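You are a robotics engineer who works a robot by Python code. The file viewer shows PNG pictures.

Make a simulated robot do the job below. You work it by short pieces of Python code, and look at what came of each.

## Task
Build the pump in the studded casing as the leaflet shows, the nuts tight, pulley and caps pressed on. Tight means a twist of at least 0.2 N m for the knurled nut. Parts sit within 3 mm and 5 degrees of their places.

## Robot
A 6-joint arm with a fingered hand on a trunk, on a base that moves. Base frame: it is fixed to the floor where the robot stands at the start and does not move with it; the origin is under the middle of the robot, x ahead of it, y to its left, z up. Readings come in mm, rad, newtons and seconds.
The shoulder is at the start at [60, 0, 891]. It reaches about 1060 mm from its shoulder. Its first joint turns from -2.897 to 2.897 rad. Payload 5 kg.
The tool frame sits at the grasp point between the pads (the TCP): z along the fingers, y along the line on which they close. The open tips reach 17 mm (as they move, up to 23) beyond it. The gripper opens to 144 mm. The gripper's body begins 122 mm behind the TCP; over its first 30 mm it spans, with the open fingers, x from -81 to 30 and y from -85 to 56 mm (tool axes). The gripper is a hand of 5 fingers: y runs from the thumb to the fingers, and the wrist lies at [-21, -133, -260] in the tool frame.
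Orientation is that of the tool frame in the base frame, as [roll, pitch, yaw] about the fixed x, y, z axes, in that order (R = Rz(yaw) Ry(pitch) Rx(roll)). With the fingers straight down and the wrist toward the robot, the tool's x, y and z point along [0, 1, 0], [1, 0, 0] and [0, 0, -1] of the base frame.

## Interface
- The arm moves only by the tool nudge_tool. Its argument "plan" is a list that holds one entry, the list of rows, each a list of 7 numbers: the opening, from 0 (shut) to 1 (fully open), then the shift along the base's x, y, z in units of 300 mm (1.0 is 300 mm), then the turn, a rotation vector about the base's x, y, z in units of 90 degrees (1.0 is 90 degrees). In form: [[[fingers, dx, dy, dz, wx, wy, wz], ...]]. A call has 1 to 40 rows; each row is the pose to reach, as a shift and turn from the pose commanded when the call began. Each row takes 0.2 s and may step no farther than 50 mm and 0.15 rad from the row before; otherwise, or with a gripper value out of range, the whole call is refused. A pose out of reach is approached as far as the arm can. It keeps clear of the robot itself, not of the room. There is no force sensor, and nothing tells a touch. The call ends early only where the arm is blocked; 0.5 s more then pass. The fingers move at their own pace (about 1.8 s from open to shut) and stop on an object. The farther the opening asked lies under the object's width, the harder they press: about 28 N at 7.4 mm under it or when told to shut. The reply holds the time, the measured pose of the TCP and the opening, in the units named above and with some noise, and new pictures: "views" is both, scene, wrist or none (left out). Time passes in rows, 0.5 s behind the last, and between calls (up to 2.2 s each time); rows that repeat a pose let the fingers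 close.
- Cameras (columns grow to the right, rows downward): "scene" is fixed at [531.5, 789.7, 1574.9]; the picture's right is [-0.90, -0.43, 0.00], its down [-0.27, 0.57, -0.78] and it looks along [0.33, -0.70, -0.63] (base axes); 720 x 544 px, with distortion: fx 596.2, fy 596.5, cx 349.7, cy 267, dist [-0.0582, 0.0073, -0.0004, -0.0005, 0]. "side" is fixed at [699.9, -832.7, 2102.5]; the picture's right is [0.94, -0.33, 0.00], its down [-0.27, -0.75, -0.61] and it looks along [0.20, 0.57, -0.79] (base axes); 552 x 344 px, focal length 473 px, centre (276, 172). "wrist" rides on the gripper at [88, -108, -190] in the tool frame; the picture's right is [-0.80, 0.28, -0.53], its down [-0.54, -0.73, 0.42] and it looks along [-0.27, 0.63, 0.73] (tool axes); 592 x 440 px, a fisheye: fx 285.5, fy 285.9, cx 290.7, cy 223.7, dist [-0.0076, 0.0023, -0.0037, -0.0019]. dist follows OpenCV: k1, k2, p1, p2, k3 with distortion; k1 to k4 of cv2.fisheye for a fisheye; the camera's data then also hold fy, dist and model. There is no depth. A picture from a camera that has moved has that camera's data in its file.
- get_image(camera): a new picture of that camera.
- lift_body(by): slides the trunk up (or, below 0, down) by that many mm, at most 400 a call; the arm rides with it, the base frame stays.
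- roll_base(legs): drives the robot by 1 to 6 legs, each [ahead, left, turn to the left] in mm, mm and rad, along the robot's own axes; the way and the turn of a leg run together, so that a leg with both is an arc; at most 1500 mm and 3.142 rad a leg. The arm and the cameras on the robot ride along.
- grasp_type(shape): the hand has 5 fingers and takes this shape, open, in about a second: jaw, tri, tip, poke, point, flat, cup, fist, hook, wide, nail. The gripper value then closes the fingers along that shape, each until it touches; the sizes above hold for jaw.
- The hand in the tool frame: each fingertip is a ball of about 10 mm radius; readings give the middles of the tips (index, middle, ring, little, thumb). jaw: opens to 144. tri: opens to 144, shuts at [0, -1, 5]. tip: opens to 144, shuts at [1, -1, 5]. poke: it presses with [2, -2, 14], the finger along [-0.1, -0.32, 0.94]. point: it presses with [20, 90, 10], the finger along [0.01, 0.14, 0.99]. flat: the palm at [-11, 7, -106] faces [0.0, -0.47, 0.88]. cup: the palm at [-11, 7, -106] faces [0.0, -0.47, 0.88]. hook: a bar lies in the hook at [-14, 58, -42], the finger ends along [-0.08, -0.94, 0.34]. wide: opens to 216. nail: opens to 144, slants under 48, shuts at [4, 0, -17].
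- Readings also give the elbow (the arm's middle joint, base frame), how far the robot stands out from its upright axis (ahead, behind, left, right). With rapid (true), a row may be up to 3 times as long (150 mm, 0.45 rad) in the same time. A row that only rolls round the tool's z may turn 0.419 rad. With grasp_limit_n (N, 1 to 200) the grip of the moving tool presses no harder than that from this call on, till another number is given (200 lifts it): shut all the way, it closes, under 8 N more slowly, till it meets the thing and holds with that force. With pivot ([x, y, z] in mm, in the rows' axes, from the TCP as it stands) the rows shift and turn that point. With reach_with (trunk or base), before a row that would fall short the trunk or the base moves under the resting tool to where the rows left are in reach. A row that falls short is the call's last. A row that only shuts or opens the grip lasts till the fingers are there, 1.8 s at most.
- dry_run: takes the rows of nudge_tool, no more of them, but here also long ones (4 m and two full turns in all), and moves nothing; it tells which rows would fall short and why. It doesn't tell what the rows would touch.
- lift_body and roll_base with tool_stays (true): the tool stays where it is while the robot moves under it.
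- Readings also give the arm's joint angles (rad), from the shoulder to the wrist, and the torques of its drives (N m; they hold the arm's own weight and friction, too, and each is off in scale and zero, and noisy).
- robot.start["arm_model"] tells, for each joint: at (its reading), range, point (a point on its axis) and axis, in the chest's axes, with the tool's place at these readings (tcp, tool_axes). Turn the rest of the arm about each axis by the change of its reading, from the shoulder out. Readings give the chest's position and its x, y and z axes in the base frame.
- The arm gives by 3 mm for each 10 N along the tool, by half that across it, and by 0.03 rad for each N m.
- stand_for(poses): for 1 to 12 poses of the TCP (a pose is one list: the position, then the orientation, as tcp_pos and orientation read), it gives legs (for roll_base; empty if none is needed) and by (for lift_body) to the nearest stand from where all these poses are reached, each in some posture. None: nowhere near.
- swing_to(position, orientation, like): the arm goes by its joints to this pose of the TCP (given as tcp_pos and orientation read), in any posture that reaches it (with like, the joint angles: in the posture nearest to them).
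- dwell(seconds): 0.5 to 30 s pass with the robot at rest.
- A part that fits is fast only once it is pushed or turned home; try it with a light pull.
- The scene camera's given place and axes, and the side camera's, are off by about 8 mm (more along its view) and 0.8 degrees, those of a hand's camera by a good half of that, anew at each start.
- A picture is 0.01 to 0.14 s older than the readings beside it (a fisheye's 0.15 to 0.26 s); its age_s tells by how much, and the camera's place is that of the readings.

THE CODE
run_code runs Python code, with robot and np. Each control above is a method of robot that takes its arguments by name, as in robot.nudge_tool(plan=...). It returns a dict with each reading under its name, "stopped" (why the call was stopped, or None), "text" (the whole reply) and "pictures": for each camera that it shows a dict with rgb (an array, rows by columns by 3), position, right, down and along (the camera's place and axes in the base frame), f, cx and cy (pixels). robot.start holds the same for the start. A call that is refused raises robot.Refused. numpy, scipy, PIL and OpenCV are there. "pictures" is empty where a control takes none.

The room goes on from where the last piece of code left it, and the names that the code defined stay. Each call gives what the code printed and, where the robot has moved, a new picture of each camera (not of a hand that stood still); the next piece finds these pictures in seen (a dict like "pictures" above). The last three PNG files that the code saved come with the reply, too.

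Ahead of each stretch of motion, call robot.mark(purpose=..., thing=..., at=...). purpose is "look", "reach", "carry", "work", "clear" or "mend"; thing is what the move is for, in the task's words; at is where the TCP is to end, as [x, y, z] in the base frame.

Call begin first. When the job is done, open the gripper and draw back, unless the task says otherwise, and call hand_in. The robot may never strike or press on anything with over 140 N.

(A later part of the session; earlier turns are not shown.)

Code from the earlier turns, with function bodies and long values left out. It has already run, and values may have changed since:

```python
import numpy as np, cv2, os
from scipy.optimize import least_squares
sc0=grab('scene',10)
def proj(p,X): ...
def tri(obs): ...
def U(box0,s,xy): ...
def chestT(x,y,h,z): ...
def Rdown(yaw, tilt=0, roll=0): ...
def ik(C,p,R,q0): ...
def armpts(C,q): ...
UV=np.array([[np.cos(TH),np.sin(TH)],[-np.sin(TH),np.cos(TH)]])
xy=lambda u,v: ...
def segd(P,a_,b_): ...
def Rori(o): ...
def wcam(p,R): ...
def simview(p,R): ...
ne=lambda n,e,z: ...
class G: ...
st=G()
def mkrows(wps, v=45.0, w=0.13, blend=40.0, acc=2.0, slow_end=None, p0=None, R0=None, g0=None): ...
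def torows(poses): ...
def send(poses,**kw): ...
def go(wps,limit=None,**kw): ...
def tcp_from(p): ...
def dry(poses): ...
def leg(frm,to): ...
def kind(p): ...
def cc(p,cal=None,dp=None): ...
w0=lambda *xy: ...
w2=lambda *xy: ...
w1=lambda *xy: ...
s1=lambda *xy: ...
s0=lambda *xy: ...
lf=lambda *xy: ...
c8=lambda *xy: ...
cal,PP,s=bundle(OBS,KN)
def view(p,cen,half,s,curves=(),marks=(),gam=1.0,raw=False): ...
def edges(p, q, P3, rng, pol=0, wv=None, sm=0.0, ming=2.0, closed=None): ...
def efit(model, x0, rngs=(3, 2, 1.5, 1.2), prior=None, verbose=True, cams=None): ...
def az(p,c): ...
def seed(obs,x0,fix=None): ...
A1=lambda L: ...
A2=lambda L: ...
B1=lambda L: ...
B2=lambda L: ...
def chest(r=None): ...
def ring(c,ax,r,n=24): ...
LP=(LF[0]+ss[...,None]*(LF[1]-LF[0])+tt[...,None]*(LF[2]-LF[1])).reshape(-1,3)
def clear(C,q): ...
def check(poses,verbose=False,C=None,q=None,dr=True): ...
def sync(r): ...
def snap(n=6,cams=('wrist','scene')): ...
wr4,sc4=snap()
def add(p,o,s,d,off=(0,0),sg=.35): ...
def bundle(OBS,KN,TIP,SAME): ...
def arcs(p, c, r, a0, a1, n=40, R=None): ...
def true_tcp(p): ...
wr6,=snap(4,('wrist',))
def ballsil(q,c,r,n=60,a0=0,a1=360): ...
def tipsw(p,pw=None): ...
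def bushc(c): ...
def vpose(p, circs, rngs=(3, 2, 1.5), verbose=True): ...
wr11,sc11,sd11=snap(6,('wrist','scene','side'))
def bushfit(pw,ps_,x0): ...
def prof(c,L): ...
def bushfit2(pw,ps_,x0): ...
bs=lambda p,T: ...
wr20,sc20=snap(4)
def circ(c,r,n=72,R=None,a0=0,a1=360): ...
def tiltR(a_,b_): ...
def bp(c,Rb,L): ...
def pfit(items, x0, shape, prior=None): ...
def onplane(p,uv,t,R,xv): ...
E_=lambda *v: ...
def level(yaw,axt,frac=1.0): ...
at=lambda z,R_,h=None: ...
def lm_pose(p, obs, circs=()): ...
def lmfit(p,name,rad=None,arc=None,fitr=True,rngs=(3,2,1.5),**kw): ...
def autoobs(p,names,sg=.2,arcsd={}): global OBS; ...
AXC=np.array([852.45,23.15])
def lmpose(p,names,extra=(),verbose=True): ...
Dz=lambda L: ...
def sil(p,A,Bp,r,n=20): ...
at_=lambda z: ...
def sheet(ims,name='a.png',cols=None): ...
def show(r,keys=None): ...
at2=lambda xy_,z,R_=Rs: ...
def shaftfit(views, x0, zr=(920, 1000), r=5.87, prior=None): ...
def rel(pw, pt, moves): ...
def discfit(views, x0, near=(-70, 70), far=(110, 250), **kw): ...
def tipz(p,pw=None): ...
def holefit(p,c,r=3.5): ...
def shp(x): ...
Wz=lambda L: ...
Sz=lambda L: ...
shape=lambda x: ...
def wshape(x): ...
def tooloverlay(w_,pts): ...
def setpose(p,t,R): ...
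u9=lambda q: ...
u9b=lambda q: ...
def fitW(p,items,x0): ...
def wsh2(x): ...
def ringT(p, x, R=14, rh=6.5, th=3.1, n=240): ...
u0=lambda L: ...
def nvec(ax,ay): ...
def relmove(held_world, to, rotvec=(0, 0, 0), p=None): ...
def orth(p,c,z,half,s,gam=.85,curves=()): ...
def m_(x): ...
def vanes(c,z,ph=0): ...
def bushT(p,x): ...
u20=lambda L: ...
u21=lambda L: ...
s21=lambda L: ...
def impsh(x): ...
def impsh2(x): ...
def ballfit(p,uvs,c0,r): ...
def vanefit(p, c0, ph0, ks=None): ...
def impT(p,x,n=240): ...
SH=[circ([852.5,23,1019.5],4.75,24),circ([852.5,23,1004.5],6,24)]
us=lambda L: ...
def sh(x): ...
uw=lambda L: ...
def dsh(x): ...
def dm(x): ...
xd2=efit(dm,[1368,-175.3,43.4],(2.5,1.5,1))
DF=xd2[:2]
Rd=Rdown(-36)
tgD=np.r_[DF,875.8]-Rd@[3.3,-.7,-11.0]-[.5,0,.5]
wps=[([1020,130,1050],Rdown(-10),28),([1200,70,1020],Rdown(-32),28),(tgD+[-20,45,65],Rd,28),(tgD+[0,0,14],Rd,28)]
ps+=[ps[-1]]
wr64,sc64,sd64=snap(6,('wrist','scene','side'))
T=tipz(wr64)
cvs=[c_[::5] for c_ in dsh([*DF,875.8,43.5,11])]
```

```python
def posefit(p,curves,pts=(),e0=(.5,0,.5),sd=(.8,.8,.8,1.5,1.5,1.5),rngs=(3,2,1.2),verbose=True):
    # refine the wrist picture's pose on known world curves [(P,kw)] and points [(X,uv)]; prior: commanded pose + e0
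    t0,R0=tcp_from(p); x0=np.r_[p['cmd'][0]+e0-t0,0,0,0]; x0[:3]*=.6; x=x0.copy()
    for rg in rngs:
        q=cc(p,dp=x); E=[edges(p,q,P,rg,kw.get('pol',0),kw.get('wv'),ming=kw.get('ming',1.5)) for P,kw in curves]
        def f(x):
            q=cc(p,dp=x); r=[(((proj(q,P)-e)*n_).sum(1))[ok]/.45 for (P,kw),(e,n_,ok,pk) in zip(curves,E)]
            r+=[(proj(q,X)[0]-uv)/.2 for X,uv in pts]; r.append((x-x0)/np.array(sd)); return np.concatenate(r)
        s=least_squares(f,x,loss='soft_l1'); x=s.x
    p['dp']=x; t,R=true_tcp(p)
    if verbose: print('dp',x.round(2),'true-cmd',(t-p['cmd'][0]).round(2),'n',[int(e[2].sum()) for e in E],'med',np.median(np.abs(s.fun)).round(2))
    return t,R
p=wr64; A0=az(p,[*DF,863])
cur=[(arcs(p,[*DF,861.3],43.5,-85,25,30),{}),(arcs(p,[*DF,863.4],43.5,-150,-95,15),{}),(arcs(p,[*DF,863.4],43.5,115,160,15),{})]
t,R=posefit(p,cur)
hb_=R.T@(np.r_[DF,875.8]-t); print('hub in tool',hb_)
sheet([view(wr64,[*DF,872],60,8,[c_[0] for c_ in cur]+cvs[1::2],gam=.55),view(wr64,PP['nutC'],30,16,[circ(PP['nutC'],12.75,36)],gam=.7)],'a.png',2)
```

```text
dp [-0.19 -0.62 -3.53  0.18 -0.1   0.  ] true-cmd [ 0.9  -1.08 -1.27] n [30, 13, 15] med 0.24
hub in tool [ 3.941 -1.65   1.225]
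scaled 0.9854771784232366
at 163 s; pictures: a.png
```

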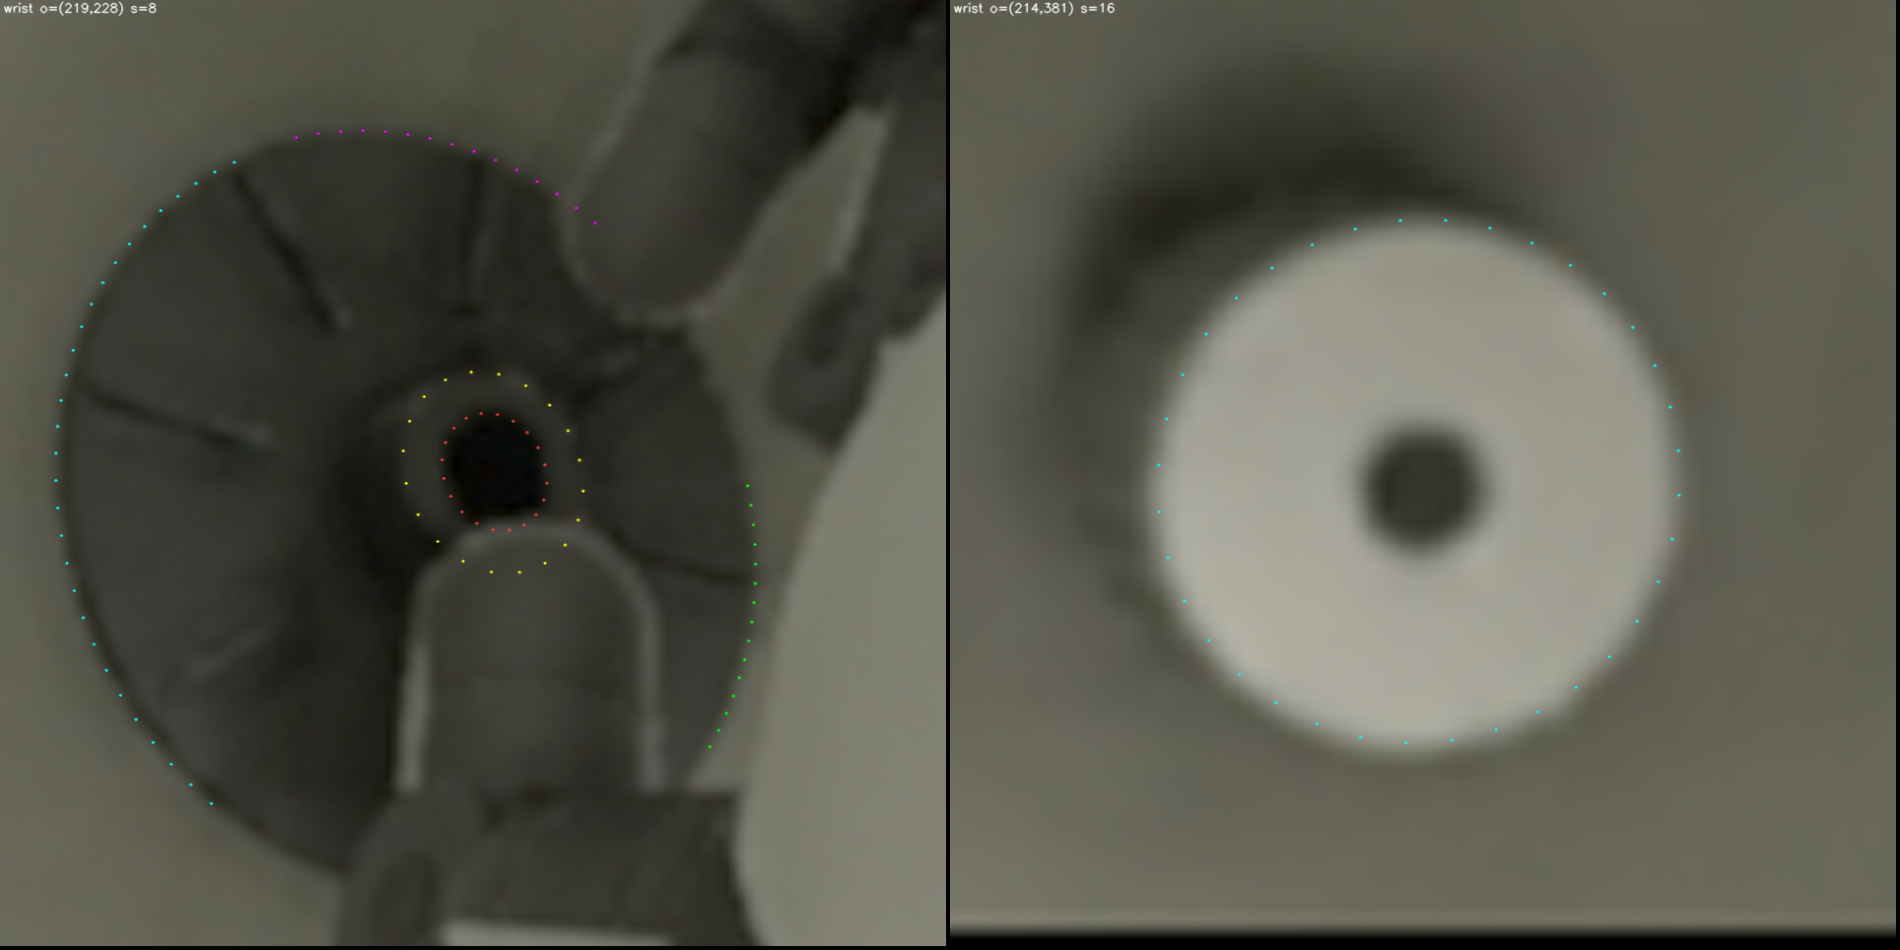

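```python
d=R@np.array([.4,-.6,0]); pg=np.r_[st.p[:2]+d[:2],864.5]
ps=mkrows([(pg,Rd,27)],v=6,acc=1)+[(pg,Rd,22)]+[(pg,Rd,0)]*5
r=send(ps,grasp_limit_n=20)
wr65,=snap(4,('wrist',)); ft=np.array(r['fingertips']); dd=np.linalg.norm(ft[0]-ft[4]); print(dd)
if 30<dd<38:
    robot.mark(purpose='carry',thing='diffuser',at=[852,23,1030])
    r=send([(pg+[0,0,z],Rd,0) for z in (1.5,4,7,9,9)])
wr66,sc66=snap(6,('wrist','scene')); T=tipz(wr66); print(np.linalg.norm(T[0]-T[4]))
sheet([view(wr65,(285,285),62,7,gam=.55),view(wr66,(285,285),62,7,gam=.55),view(sc66,[*DF,880],32,14,cvs,gam=.55)],'a.png',2)
```

```text
t 166.4 tcp [1367.3, -176.4, 866.1] yaw -36.2 gap 14.3 q [-0.18  1.12  0.98 -1.04  1.01  1.26] tq [  0.4 -26.6 -19.8  -1.5  -0.4  -0. ] chest 1179.7 tips [5.1, 16.8, -16.2] [-11.8, -4.3, -82.7] [2.8, -18.0, -18.1]
  rows 10 err [1.3 1.2 1.6] [ 0.     0.001 -0.004]
  cam-tcp err [0.01 1.51 1.28] [-0.     0.    -0.002]
34.92763948508401
t 167.8 tcp [1366.5, -177.4, 875.4] yaw -36.2 gap 13.8 q [-0.18  1.11  0.98 -1.03  1.02  1.25] tq [ -0.  -26.3 -20.6  -1.7  -0.5  -0. ] chest 1179.7 tips [5.1, 16.8, -16.2] [-11.8, -4.3, -82.7] [3.2, -19.0, -17.2]
  rows 5 err [0.5 0.2 1.9] [ 0.     0.001 -0.004]
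  cam-tcp err [-0.41  0.64 -0.03] [0.001 0.002 0.001]
tips [[1382.2, -182.7, 889.6], [1355.3, -184.1, 956.2], [1352.1, -163.2, 890.7]]
35.86432768085856
at 168 s; pictures: scene, wrist, side, a.png
```

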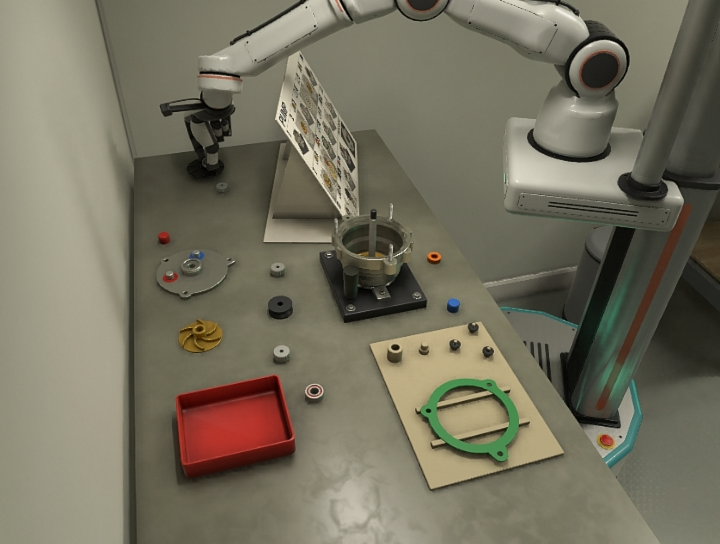

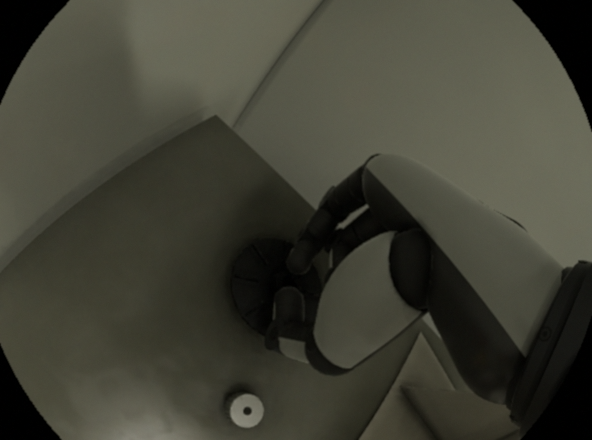

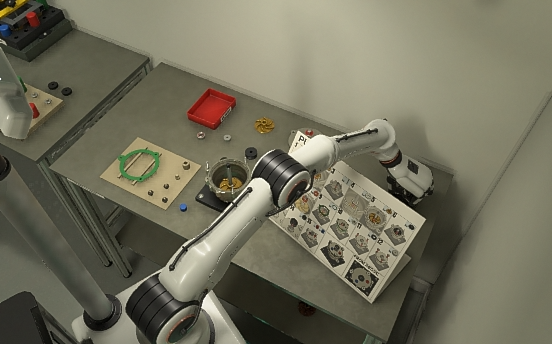

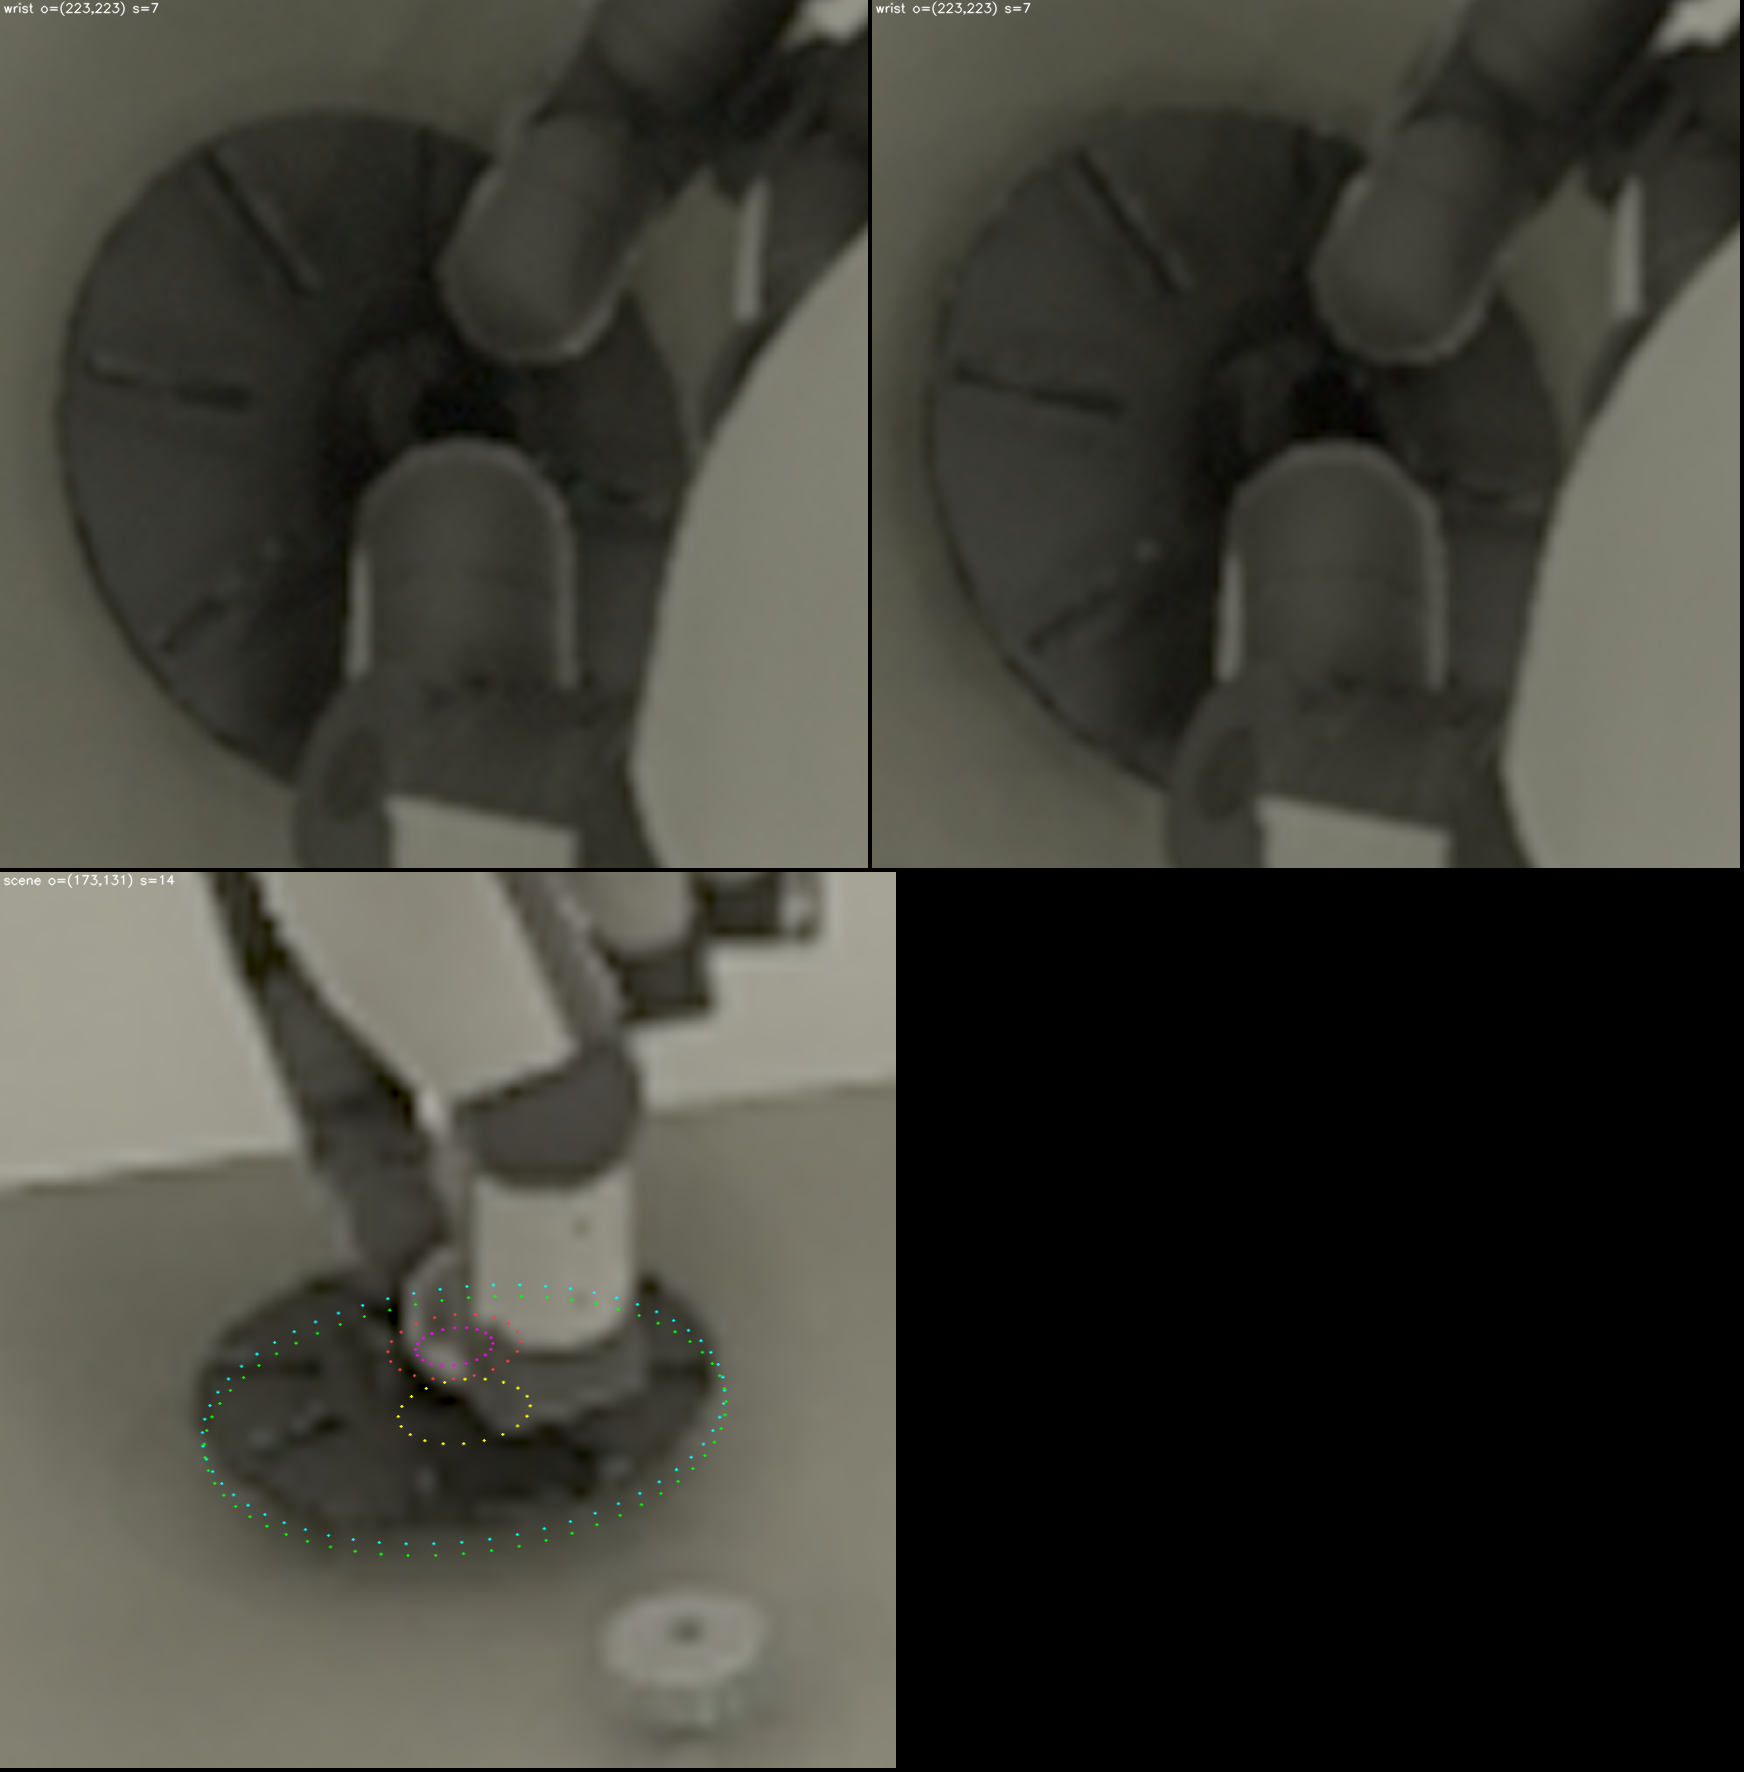

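```python
hD=np.array([3.9,-1.2,-10.6]); Rc=Rdown(-5,0)
pH=np.r_[852.5,23.0,1019.5+8+14.8]-Rc@hD-[.7,0,.7]
wps=[(st.p+[-15,40,70],Rd,0),([1200,70,1025],Rdown(-32),0),([1020,130,1050],Rdown(-10),0),(pH+[0,0,12],Rc,0),(pH,Rc,0)]
ps=mkrows(wps,v=36,acc=3,blend=[40,90,80,11],slow_end=(12,6)); ps+=[ps[-1]]
q=check(ps)
print('diffuser-leaflet',min(np.linalg.norm(LP-(p_+[0,0,-3]),axis=1).min() for p_,_,_ in ps)-44)
robot.mark(purpose='carry',thing='diffuser',at=pH.round(0).tolist())
r=send(ps)
wr67,sc67,sd67=snap(6,('wrist','scene','side'))
lmpose(wr67,['nutA','nutB','pulley','bear','bolt2','bolt3'])
T=tipz(wr67); print(np.linalg.norm(T[0]-T[4])); m=(T[0]+T[4])/2-[0,0,12]
def partT(p,x,rings,n=240):
    # x: top centre in tool, tilt x, tilt y; rings: (depth below top, radius)
    t,Rt=true_tcp(p); nw=Rt@nvec(x[3],x[4]); e1=np.cross(Rt[:,1],nw); e1/=np.linalg.norm(e1); M=np.stack([e1,np.cross(nw,e1),nw],1); c=t+Rt@x[:3]
    return [circ(c-d_*nw,r_,n if r_>15 else n//3,M) for d_,r_ in rings]
DR=[(12.4,43.5),(0,6.4),(14.5,43.5),(0,11)]
c2=[c_[::4] for c_ in partT(wr67,np.r_[hD,0,0],DR)]+SH
sheet([view(wr67,m,60,7.4,gam=.6),view(sc67,m,34,13,gam=.7),view(wr67,m,60,7.4,c2,gam=.6),view(sc67,m,34,13,c2,gam=.7)],'a.png',2)
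```

```text
n 28 min clear [33 42 42] max dq 0.12 min|q6| 1.02 q end [-1.05  0.18  0.    2.08 -1.12  1.11  1.62]
every row is in reach
diffuser-leaflet 87.82027030179577
t 174.4 tcp [853.6, 18.0, 1032.0] yaw -5.1 gap 14.1 q [-1.04  0.18  2.08 -1.12  1.1   1.62] tq [ -1.2 -13.6 -17.9  -1.8  -0.1   0. ] chest 1180.0 tips [5.1, 16.8, -16.2] [-11.8, -4.3, -82.7] [4.0, -18.9, -17.9]
  rows 28 err [ 0.9 -1.   1. ] [-0.    -0.002 -0.003]
  cam-tcp err [0.51 0.11 1.06] [-0.    -0.001  0.002]
dp [ 0.57 -0.09 -0.34 -0.38 -0.56  0.81] res [-0.  -0.1 -0.1  0.  -0.  -0.   0.1  0.   0.  -0.1  0.   0.1] true-cmd [1.08 0.02 0.72]
tips [[870.9, 22.7, 1047.9], [848.3, 7.7, 1114.4], [835.2, 24.6, 1049.6]]
35.75737686128558
at 174 s; pictures: scene, wrist, side, a.png
```

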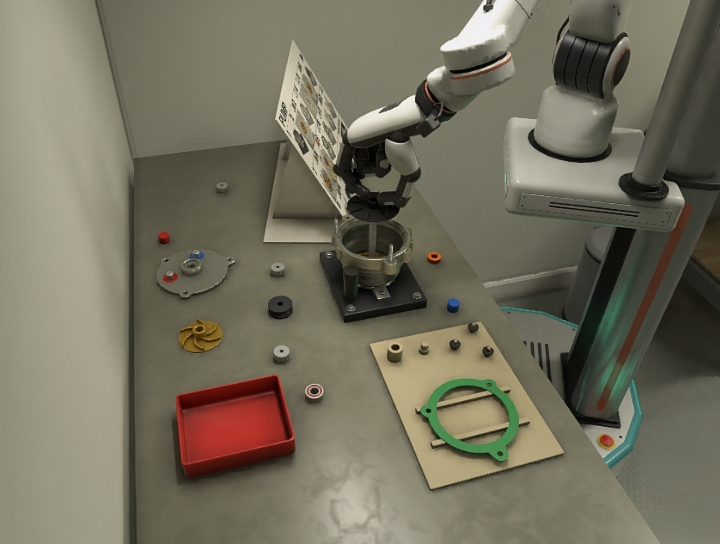

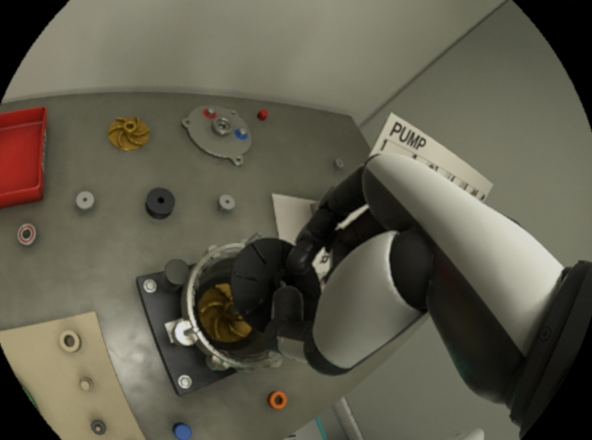

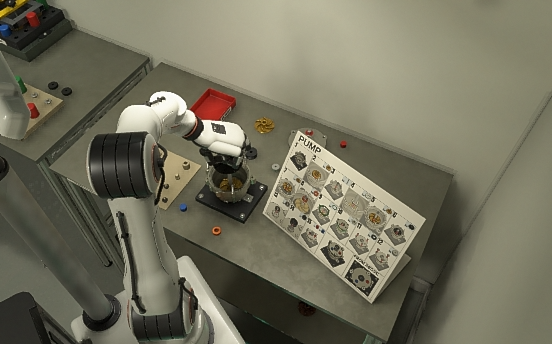

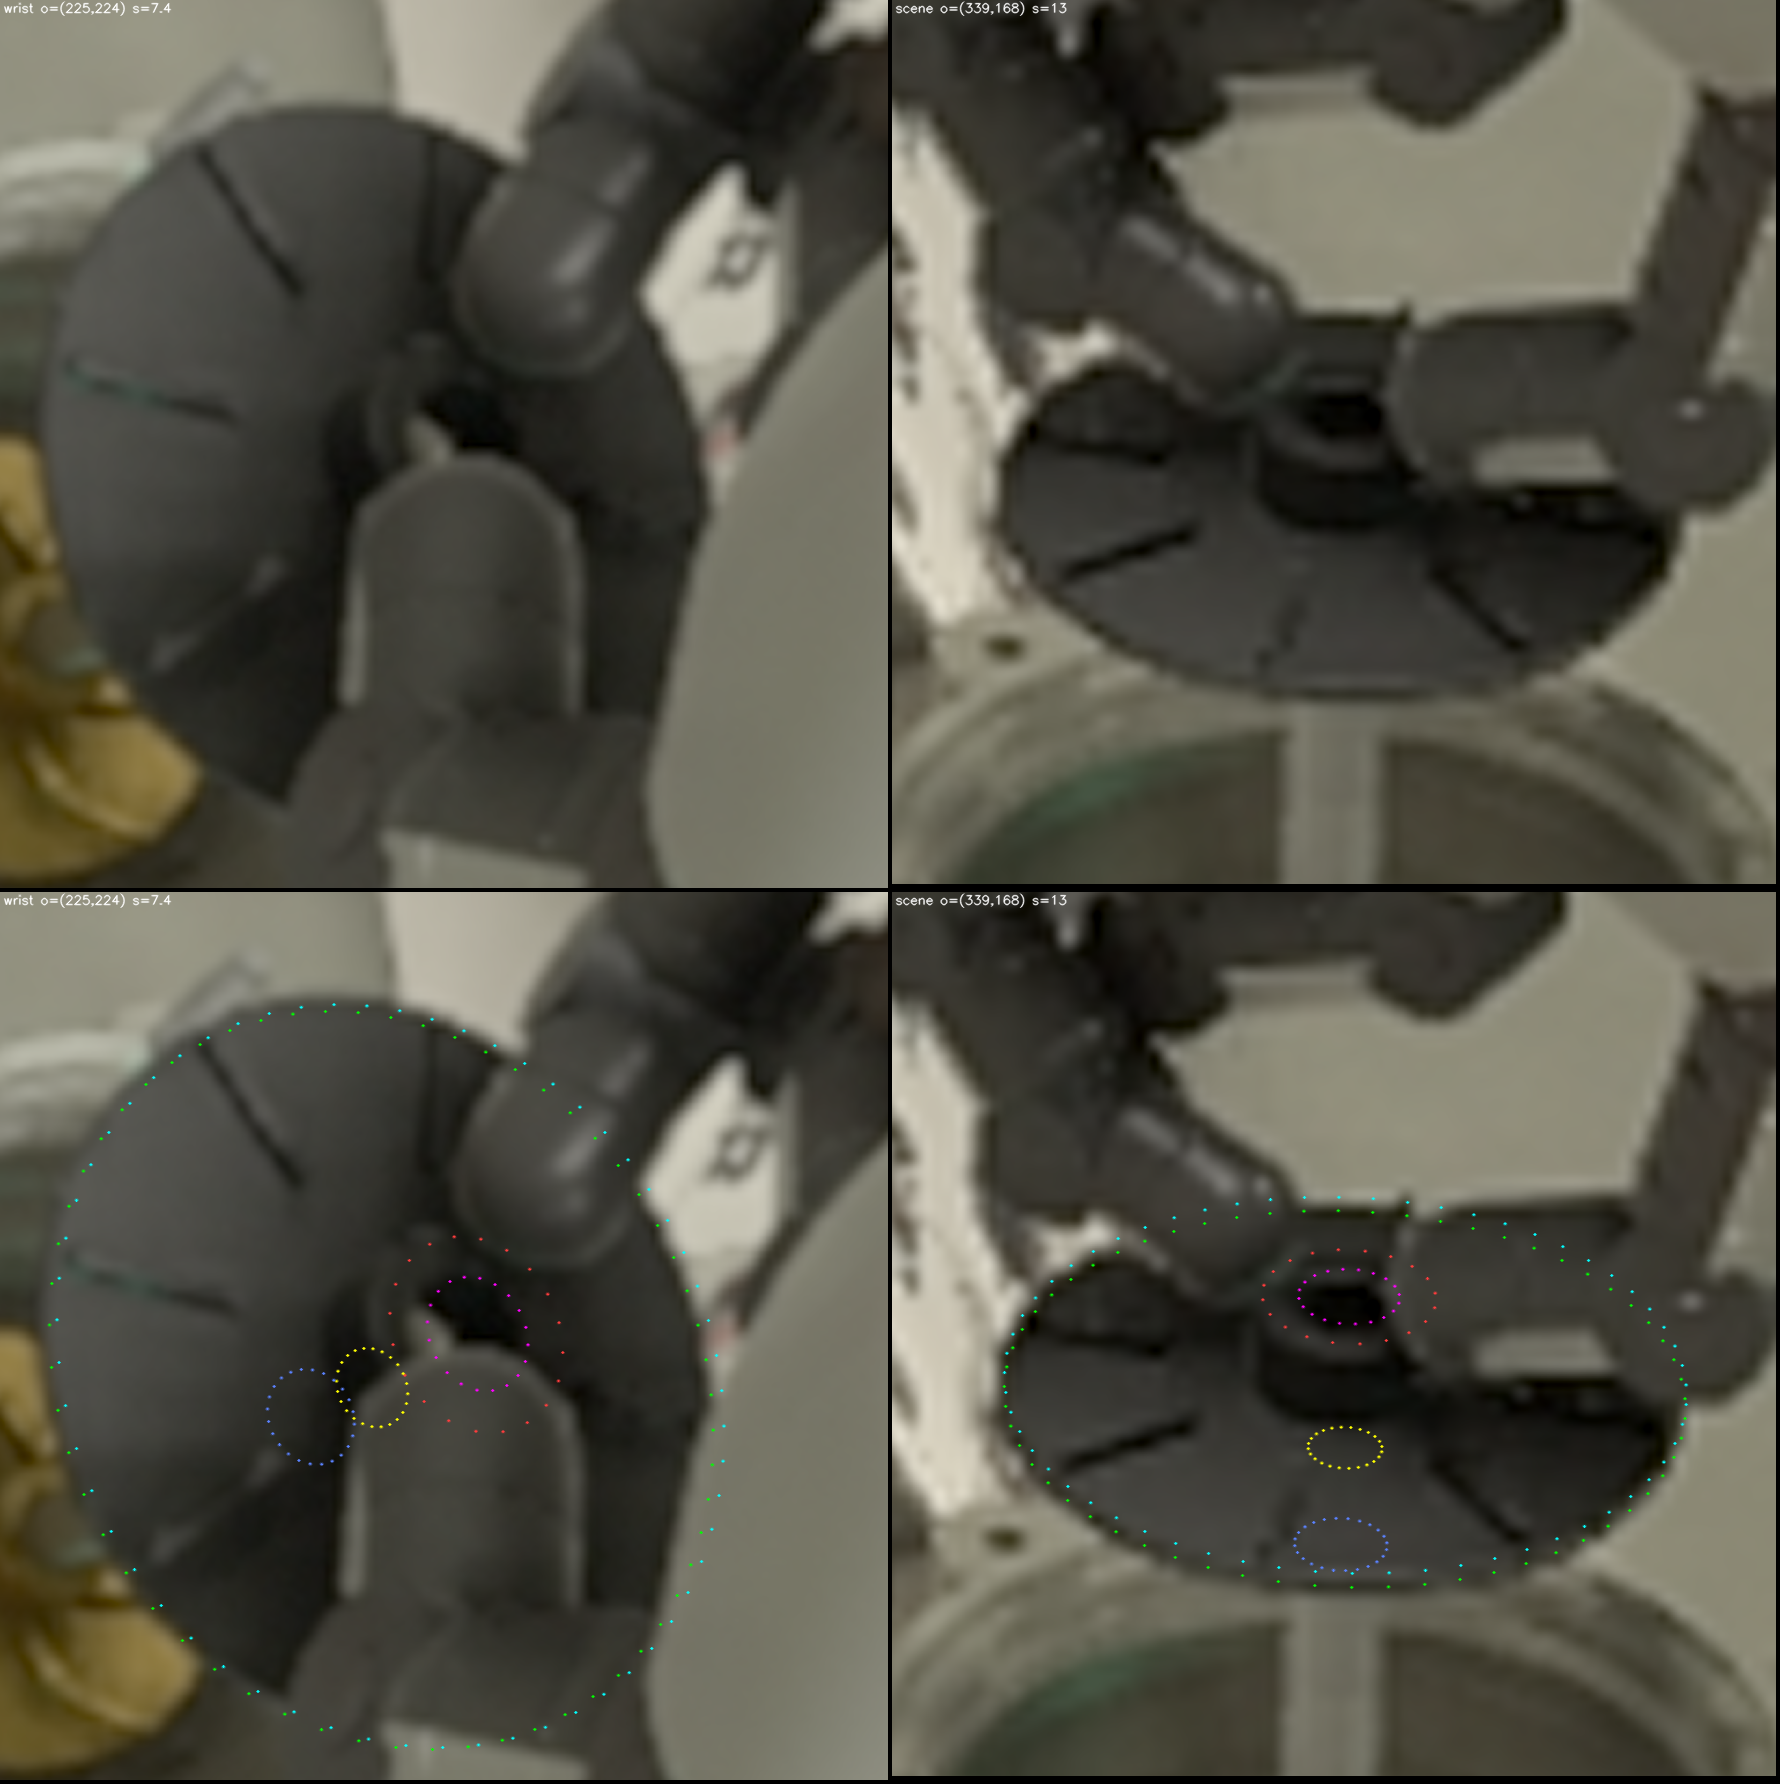

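```python
uw=lambda L:[U((225,224),7.4,q) for q in L]; us=lambda L:[U((339,168),13,(q[0]-892,q[1])) for q in L]
it=[(wr67,0,uw([(340,102),(440,128),(505,162),(230,123),(665,345),(700,440)])),(wr67,2,uw([(39,420),(60,300),(130,190),(50,550),(100,680),(200,778)])),(wr67,1,uw([(410,430),(430,388),(475,378)])),
    (sc67,0,us([(997,500),(1030,420),(1100,367),(1330,316),(1385,316)])),(sc67,2,us([(1050,610),(1180,675),(1340,703),(1480,690),(1600,640),(1675,560)])),(sc67,1,us([(1290,412),(1345,388),(1345,440)])),(sc67,3,us([(1345,467),(1255,425)]))]
xi=pfit(it,np.r_[hD,0,0],lambda x:partT(wr67,x,DR),prior=np.array([2,2,2,5,5]))
t,R=true_tcp(wr67); nw=R@nvec(*xi[3:]); c=t+R@xi[:3]; print('top',c.round(2),'bottom',(c-14.5*nw).round(2),'n',nw.round(3))
def thread(pw,c,nw,hgt,zmid,zend,v2=9):
    rv=np.cross(nw,[0,0,1.])*.9
    pA,RA=relmove(c-hgt*nw,[852.6,23.0,1022.5],rv,pw); pB=pA-[0,0,1022.5-zmid]
    r=send(mkrows([(pA,RA,0),(pB,RA,0)],v=4,blend=1,acc=1))
    return r
if abs(c[0]-852.5)<2.5 and abs(c[1]-23)<2.5 and nw[2]>.996:
    robot.mark(purpose='carry',thing='diffuser',at=[852,19,963])
    r=thread(wr67,c,nw,14.5,998,963)
    wr68,sc68=snap(4,('wrist','scene')); T=tipz(wr68); m=(T[0]+T[4])/2-[0,0,12]
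    c2=[c_[::4] for c_ in partT(wr68,xi,DR)]+SH
    sheet([view(wr68,m,60,7.4,c2,gam=.6),view(sc68,m,34,13,c2,gam=.7)],'a.png',2)
```

```text
pfit [  5.46  -1.32 -10.02  -0.27  -0.18] res [ 0.7  0.1 -0.   0.  -0.   0.2 -0.7 -0.4 -0.3  0.2  1.5  0.5  0.3 -0.1  0.8  0.1 -0.3 -0.4 -0.1  0.2  0.2 -0.2 -0.1 -0.2 -0.4  0.1  0.2 -0.1 -0.1  0.4  0.3
  0.2 -0.   0.1 -0.  -0. ]
top [ 852.87   24.59 1041.74] bottom [ 852.94   24.65 1027.24] n [-0.005 -0.004  1.   ]
t 176.5 tcp [852.6, 16.3, 1001.8] yaw -5.0 gap 14.3 q [-1.04  0.22  2.1  -1.13  1.05  1.68] tq [ -0.5 -15.  -16.3  -1.5   0.1   0.1] chest 1180.0 tips [5.1, 16.8, -16.2] [-11.8, -4.3, -82.7] [4.0, -18.9, -17.9]
  rows 9 err [ 0.3 -1.1  0. ] [-0.002  0.004 -0.001]
  cam-tcp err [ 0.63 -0.48  1.83] [-0.002  0.002  0.002]
tips [[870.2, 20.6, 1019.7], [848.2, 6.0, 1086.4], [834.6, 22.6, 1021.6]]
at 177 s; pictures: scene, wrist, side, a.png
```

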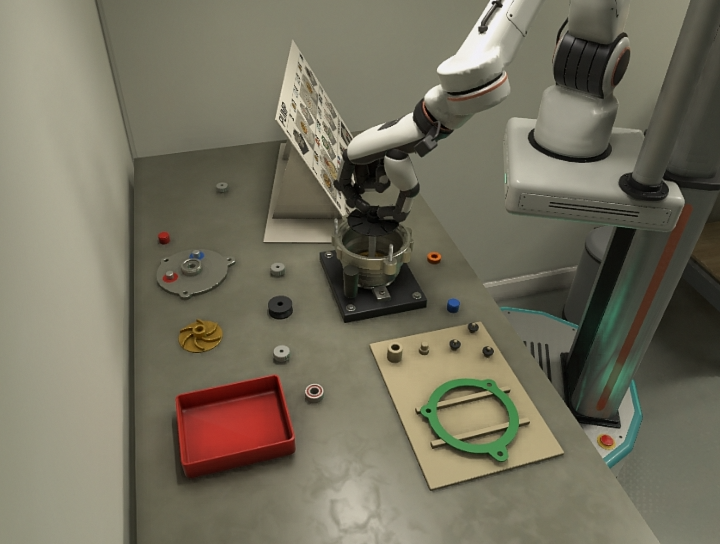

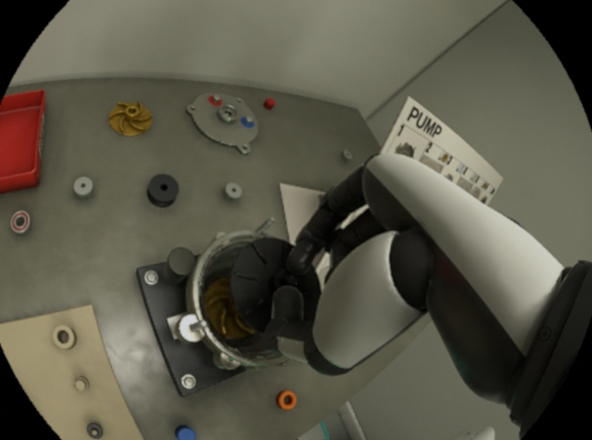

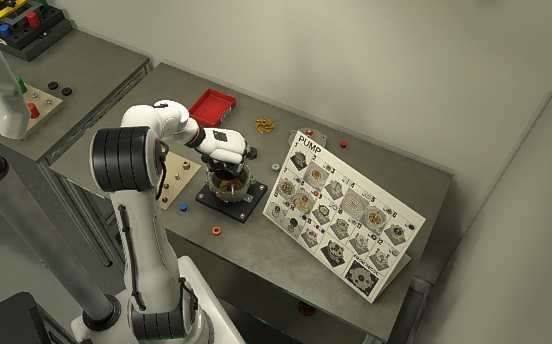

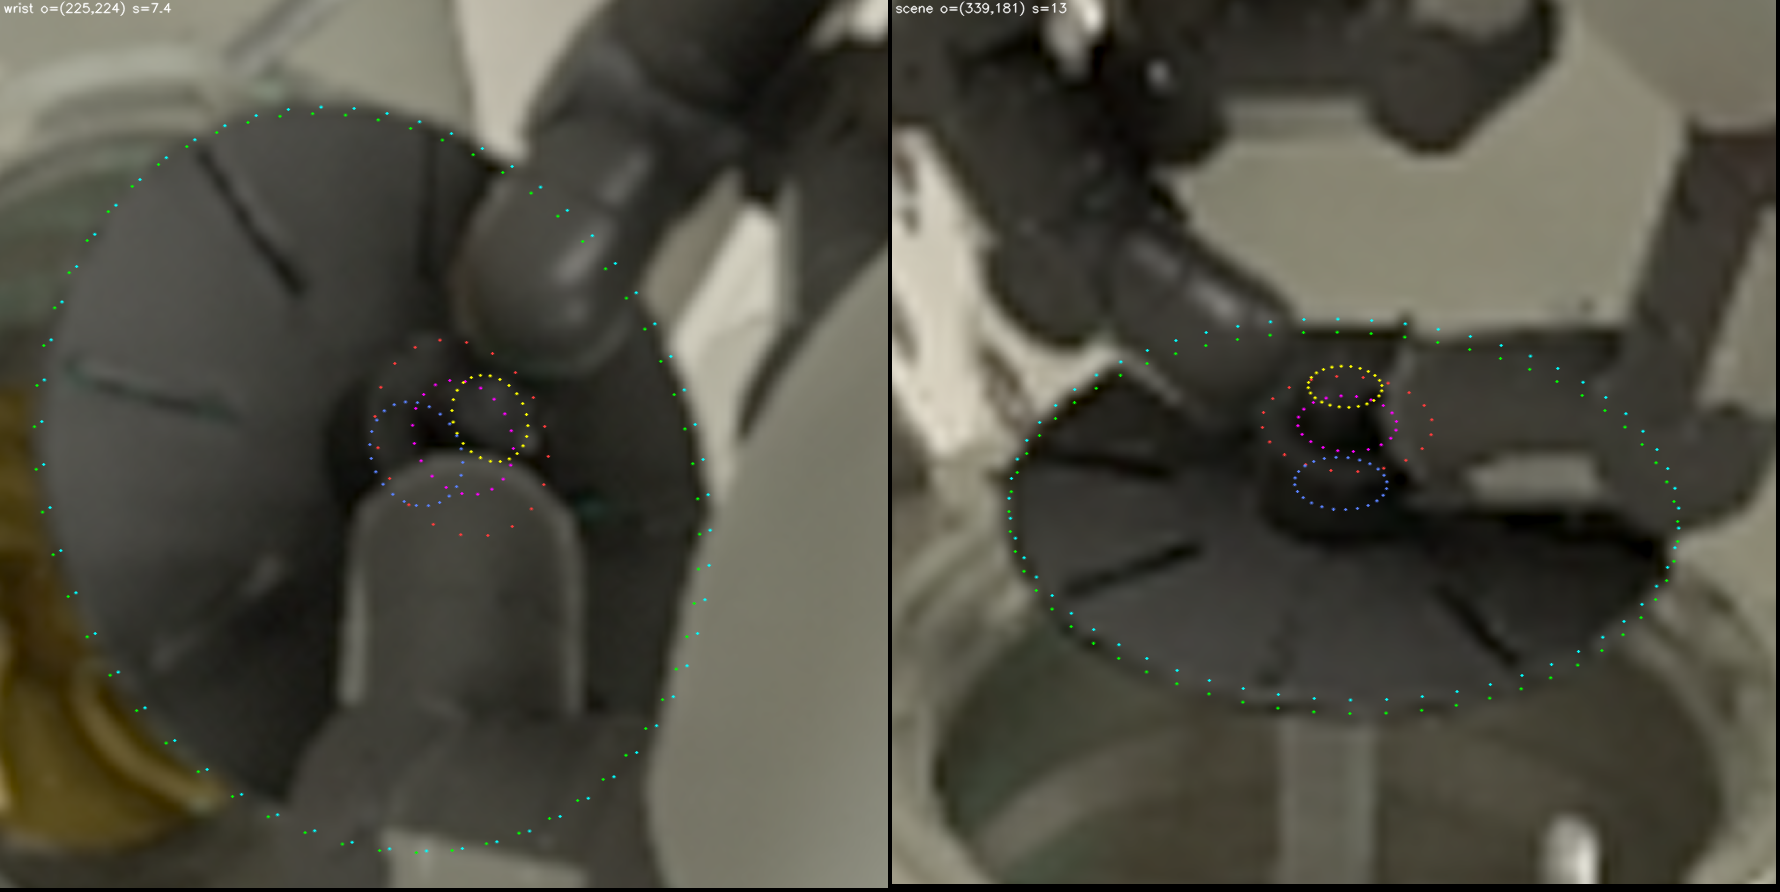

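```python
pD=st.p.copy(); pD[2]=961.5; R0=st.R.copy()
r=send(mkrows([(pD,None,0)],v=10,acc=2))
robot.mark(purpose='clear',thing='diffuser',at=[866,42,1042])
ps=[(pD,R0,26),(pD,R0,26)]+mkrows([(pD+[0,0,66],R0,27),([866,42,1042],Rdown(-3),28)],v=25,blend=12,g0=26)
r=send(ps)
wr69,sc69,sd69=snap(6,('wrist','scene','side'))
lmpose(wr69,['nutA','nutB','pulley','bear','bolt2','bolt3'])
cv=[circ([*AXC,923.2+2.3],43.5,48),circ([*AXC,923.2+14.7],11,24)]
I2=np.array([1047.3,274.5])
sheet([view(wr69,[*AXC,925],48,9.3,cv,gam=.5),view(sd69,[*AXC,935],25,18,cv,gam=.6),view(sc69,[*AXC,950],45,10,cv,gam=.6)],'a.png',2)
```

```text
t 178.3 tcp [853.7, 16.8, 960.2] yaw -5.0 gap 14.3 q [-1.04  0.3   2.12 -1.18  0.97  1.81] tq [  0.5 -15.2 -15.9  -1.4   0.2   0. ] chest 1180.0 tips [5.1, 16.8, -16.2] [-11.8, -4.3, -82.7] [4.0, -18.9, -17.9]
  rows 7 err [ 1.4 -0.6 -1.3] [-0.002  0.004 -0.001]
t 181.3 tcp [866.6, 42.6, 1040.6] yaw -3.3 gap 27.5 q [-1.02  0.22  2.   -1.11  1.1   1.55] tq [ -1.2 -14.6 -18.5  -1.5  -0.1  -0. ] chest 1180.0 tips [4.5, 24.2, -15.7] [-12.0, -6.3, -67.7] [3.1, -25.2, -18.1]
  rows 8 err [ 0.6  0.6 -1.4] [-0.003 -0.002 -0.004]
  cam-tcp err [-0.48 -0.25  1.67] [-0.001 -0.001 -0.002]
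dp [ 1.68  0.47 -1.95 -0.17 -0.88  0.82] res [ 0.  -0.  -0.1  0.  -0.  -0.   0.2  0.   0.  -0.1 -0.   0. ] true-cmd [ 1.19  0.21 -0.28]
at 181 s; pictures: scene, wrist, side, a.png
```

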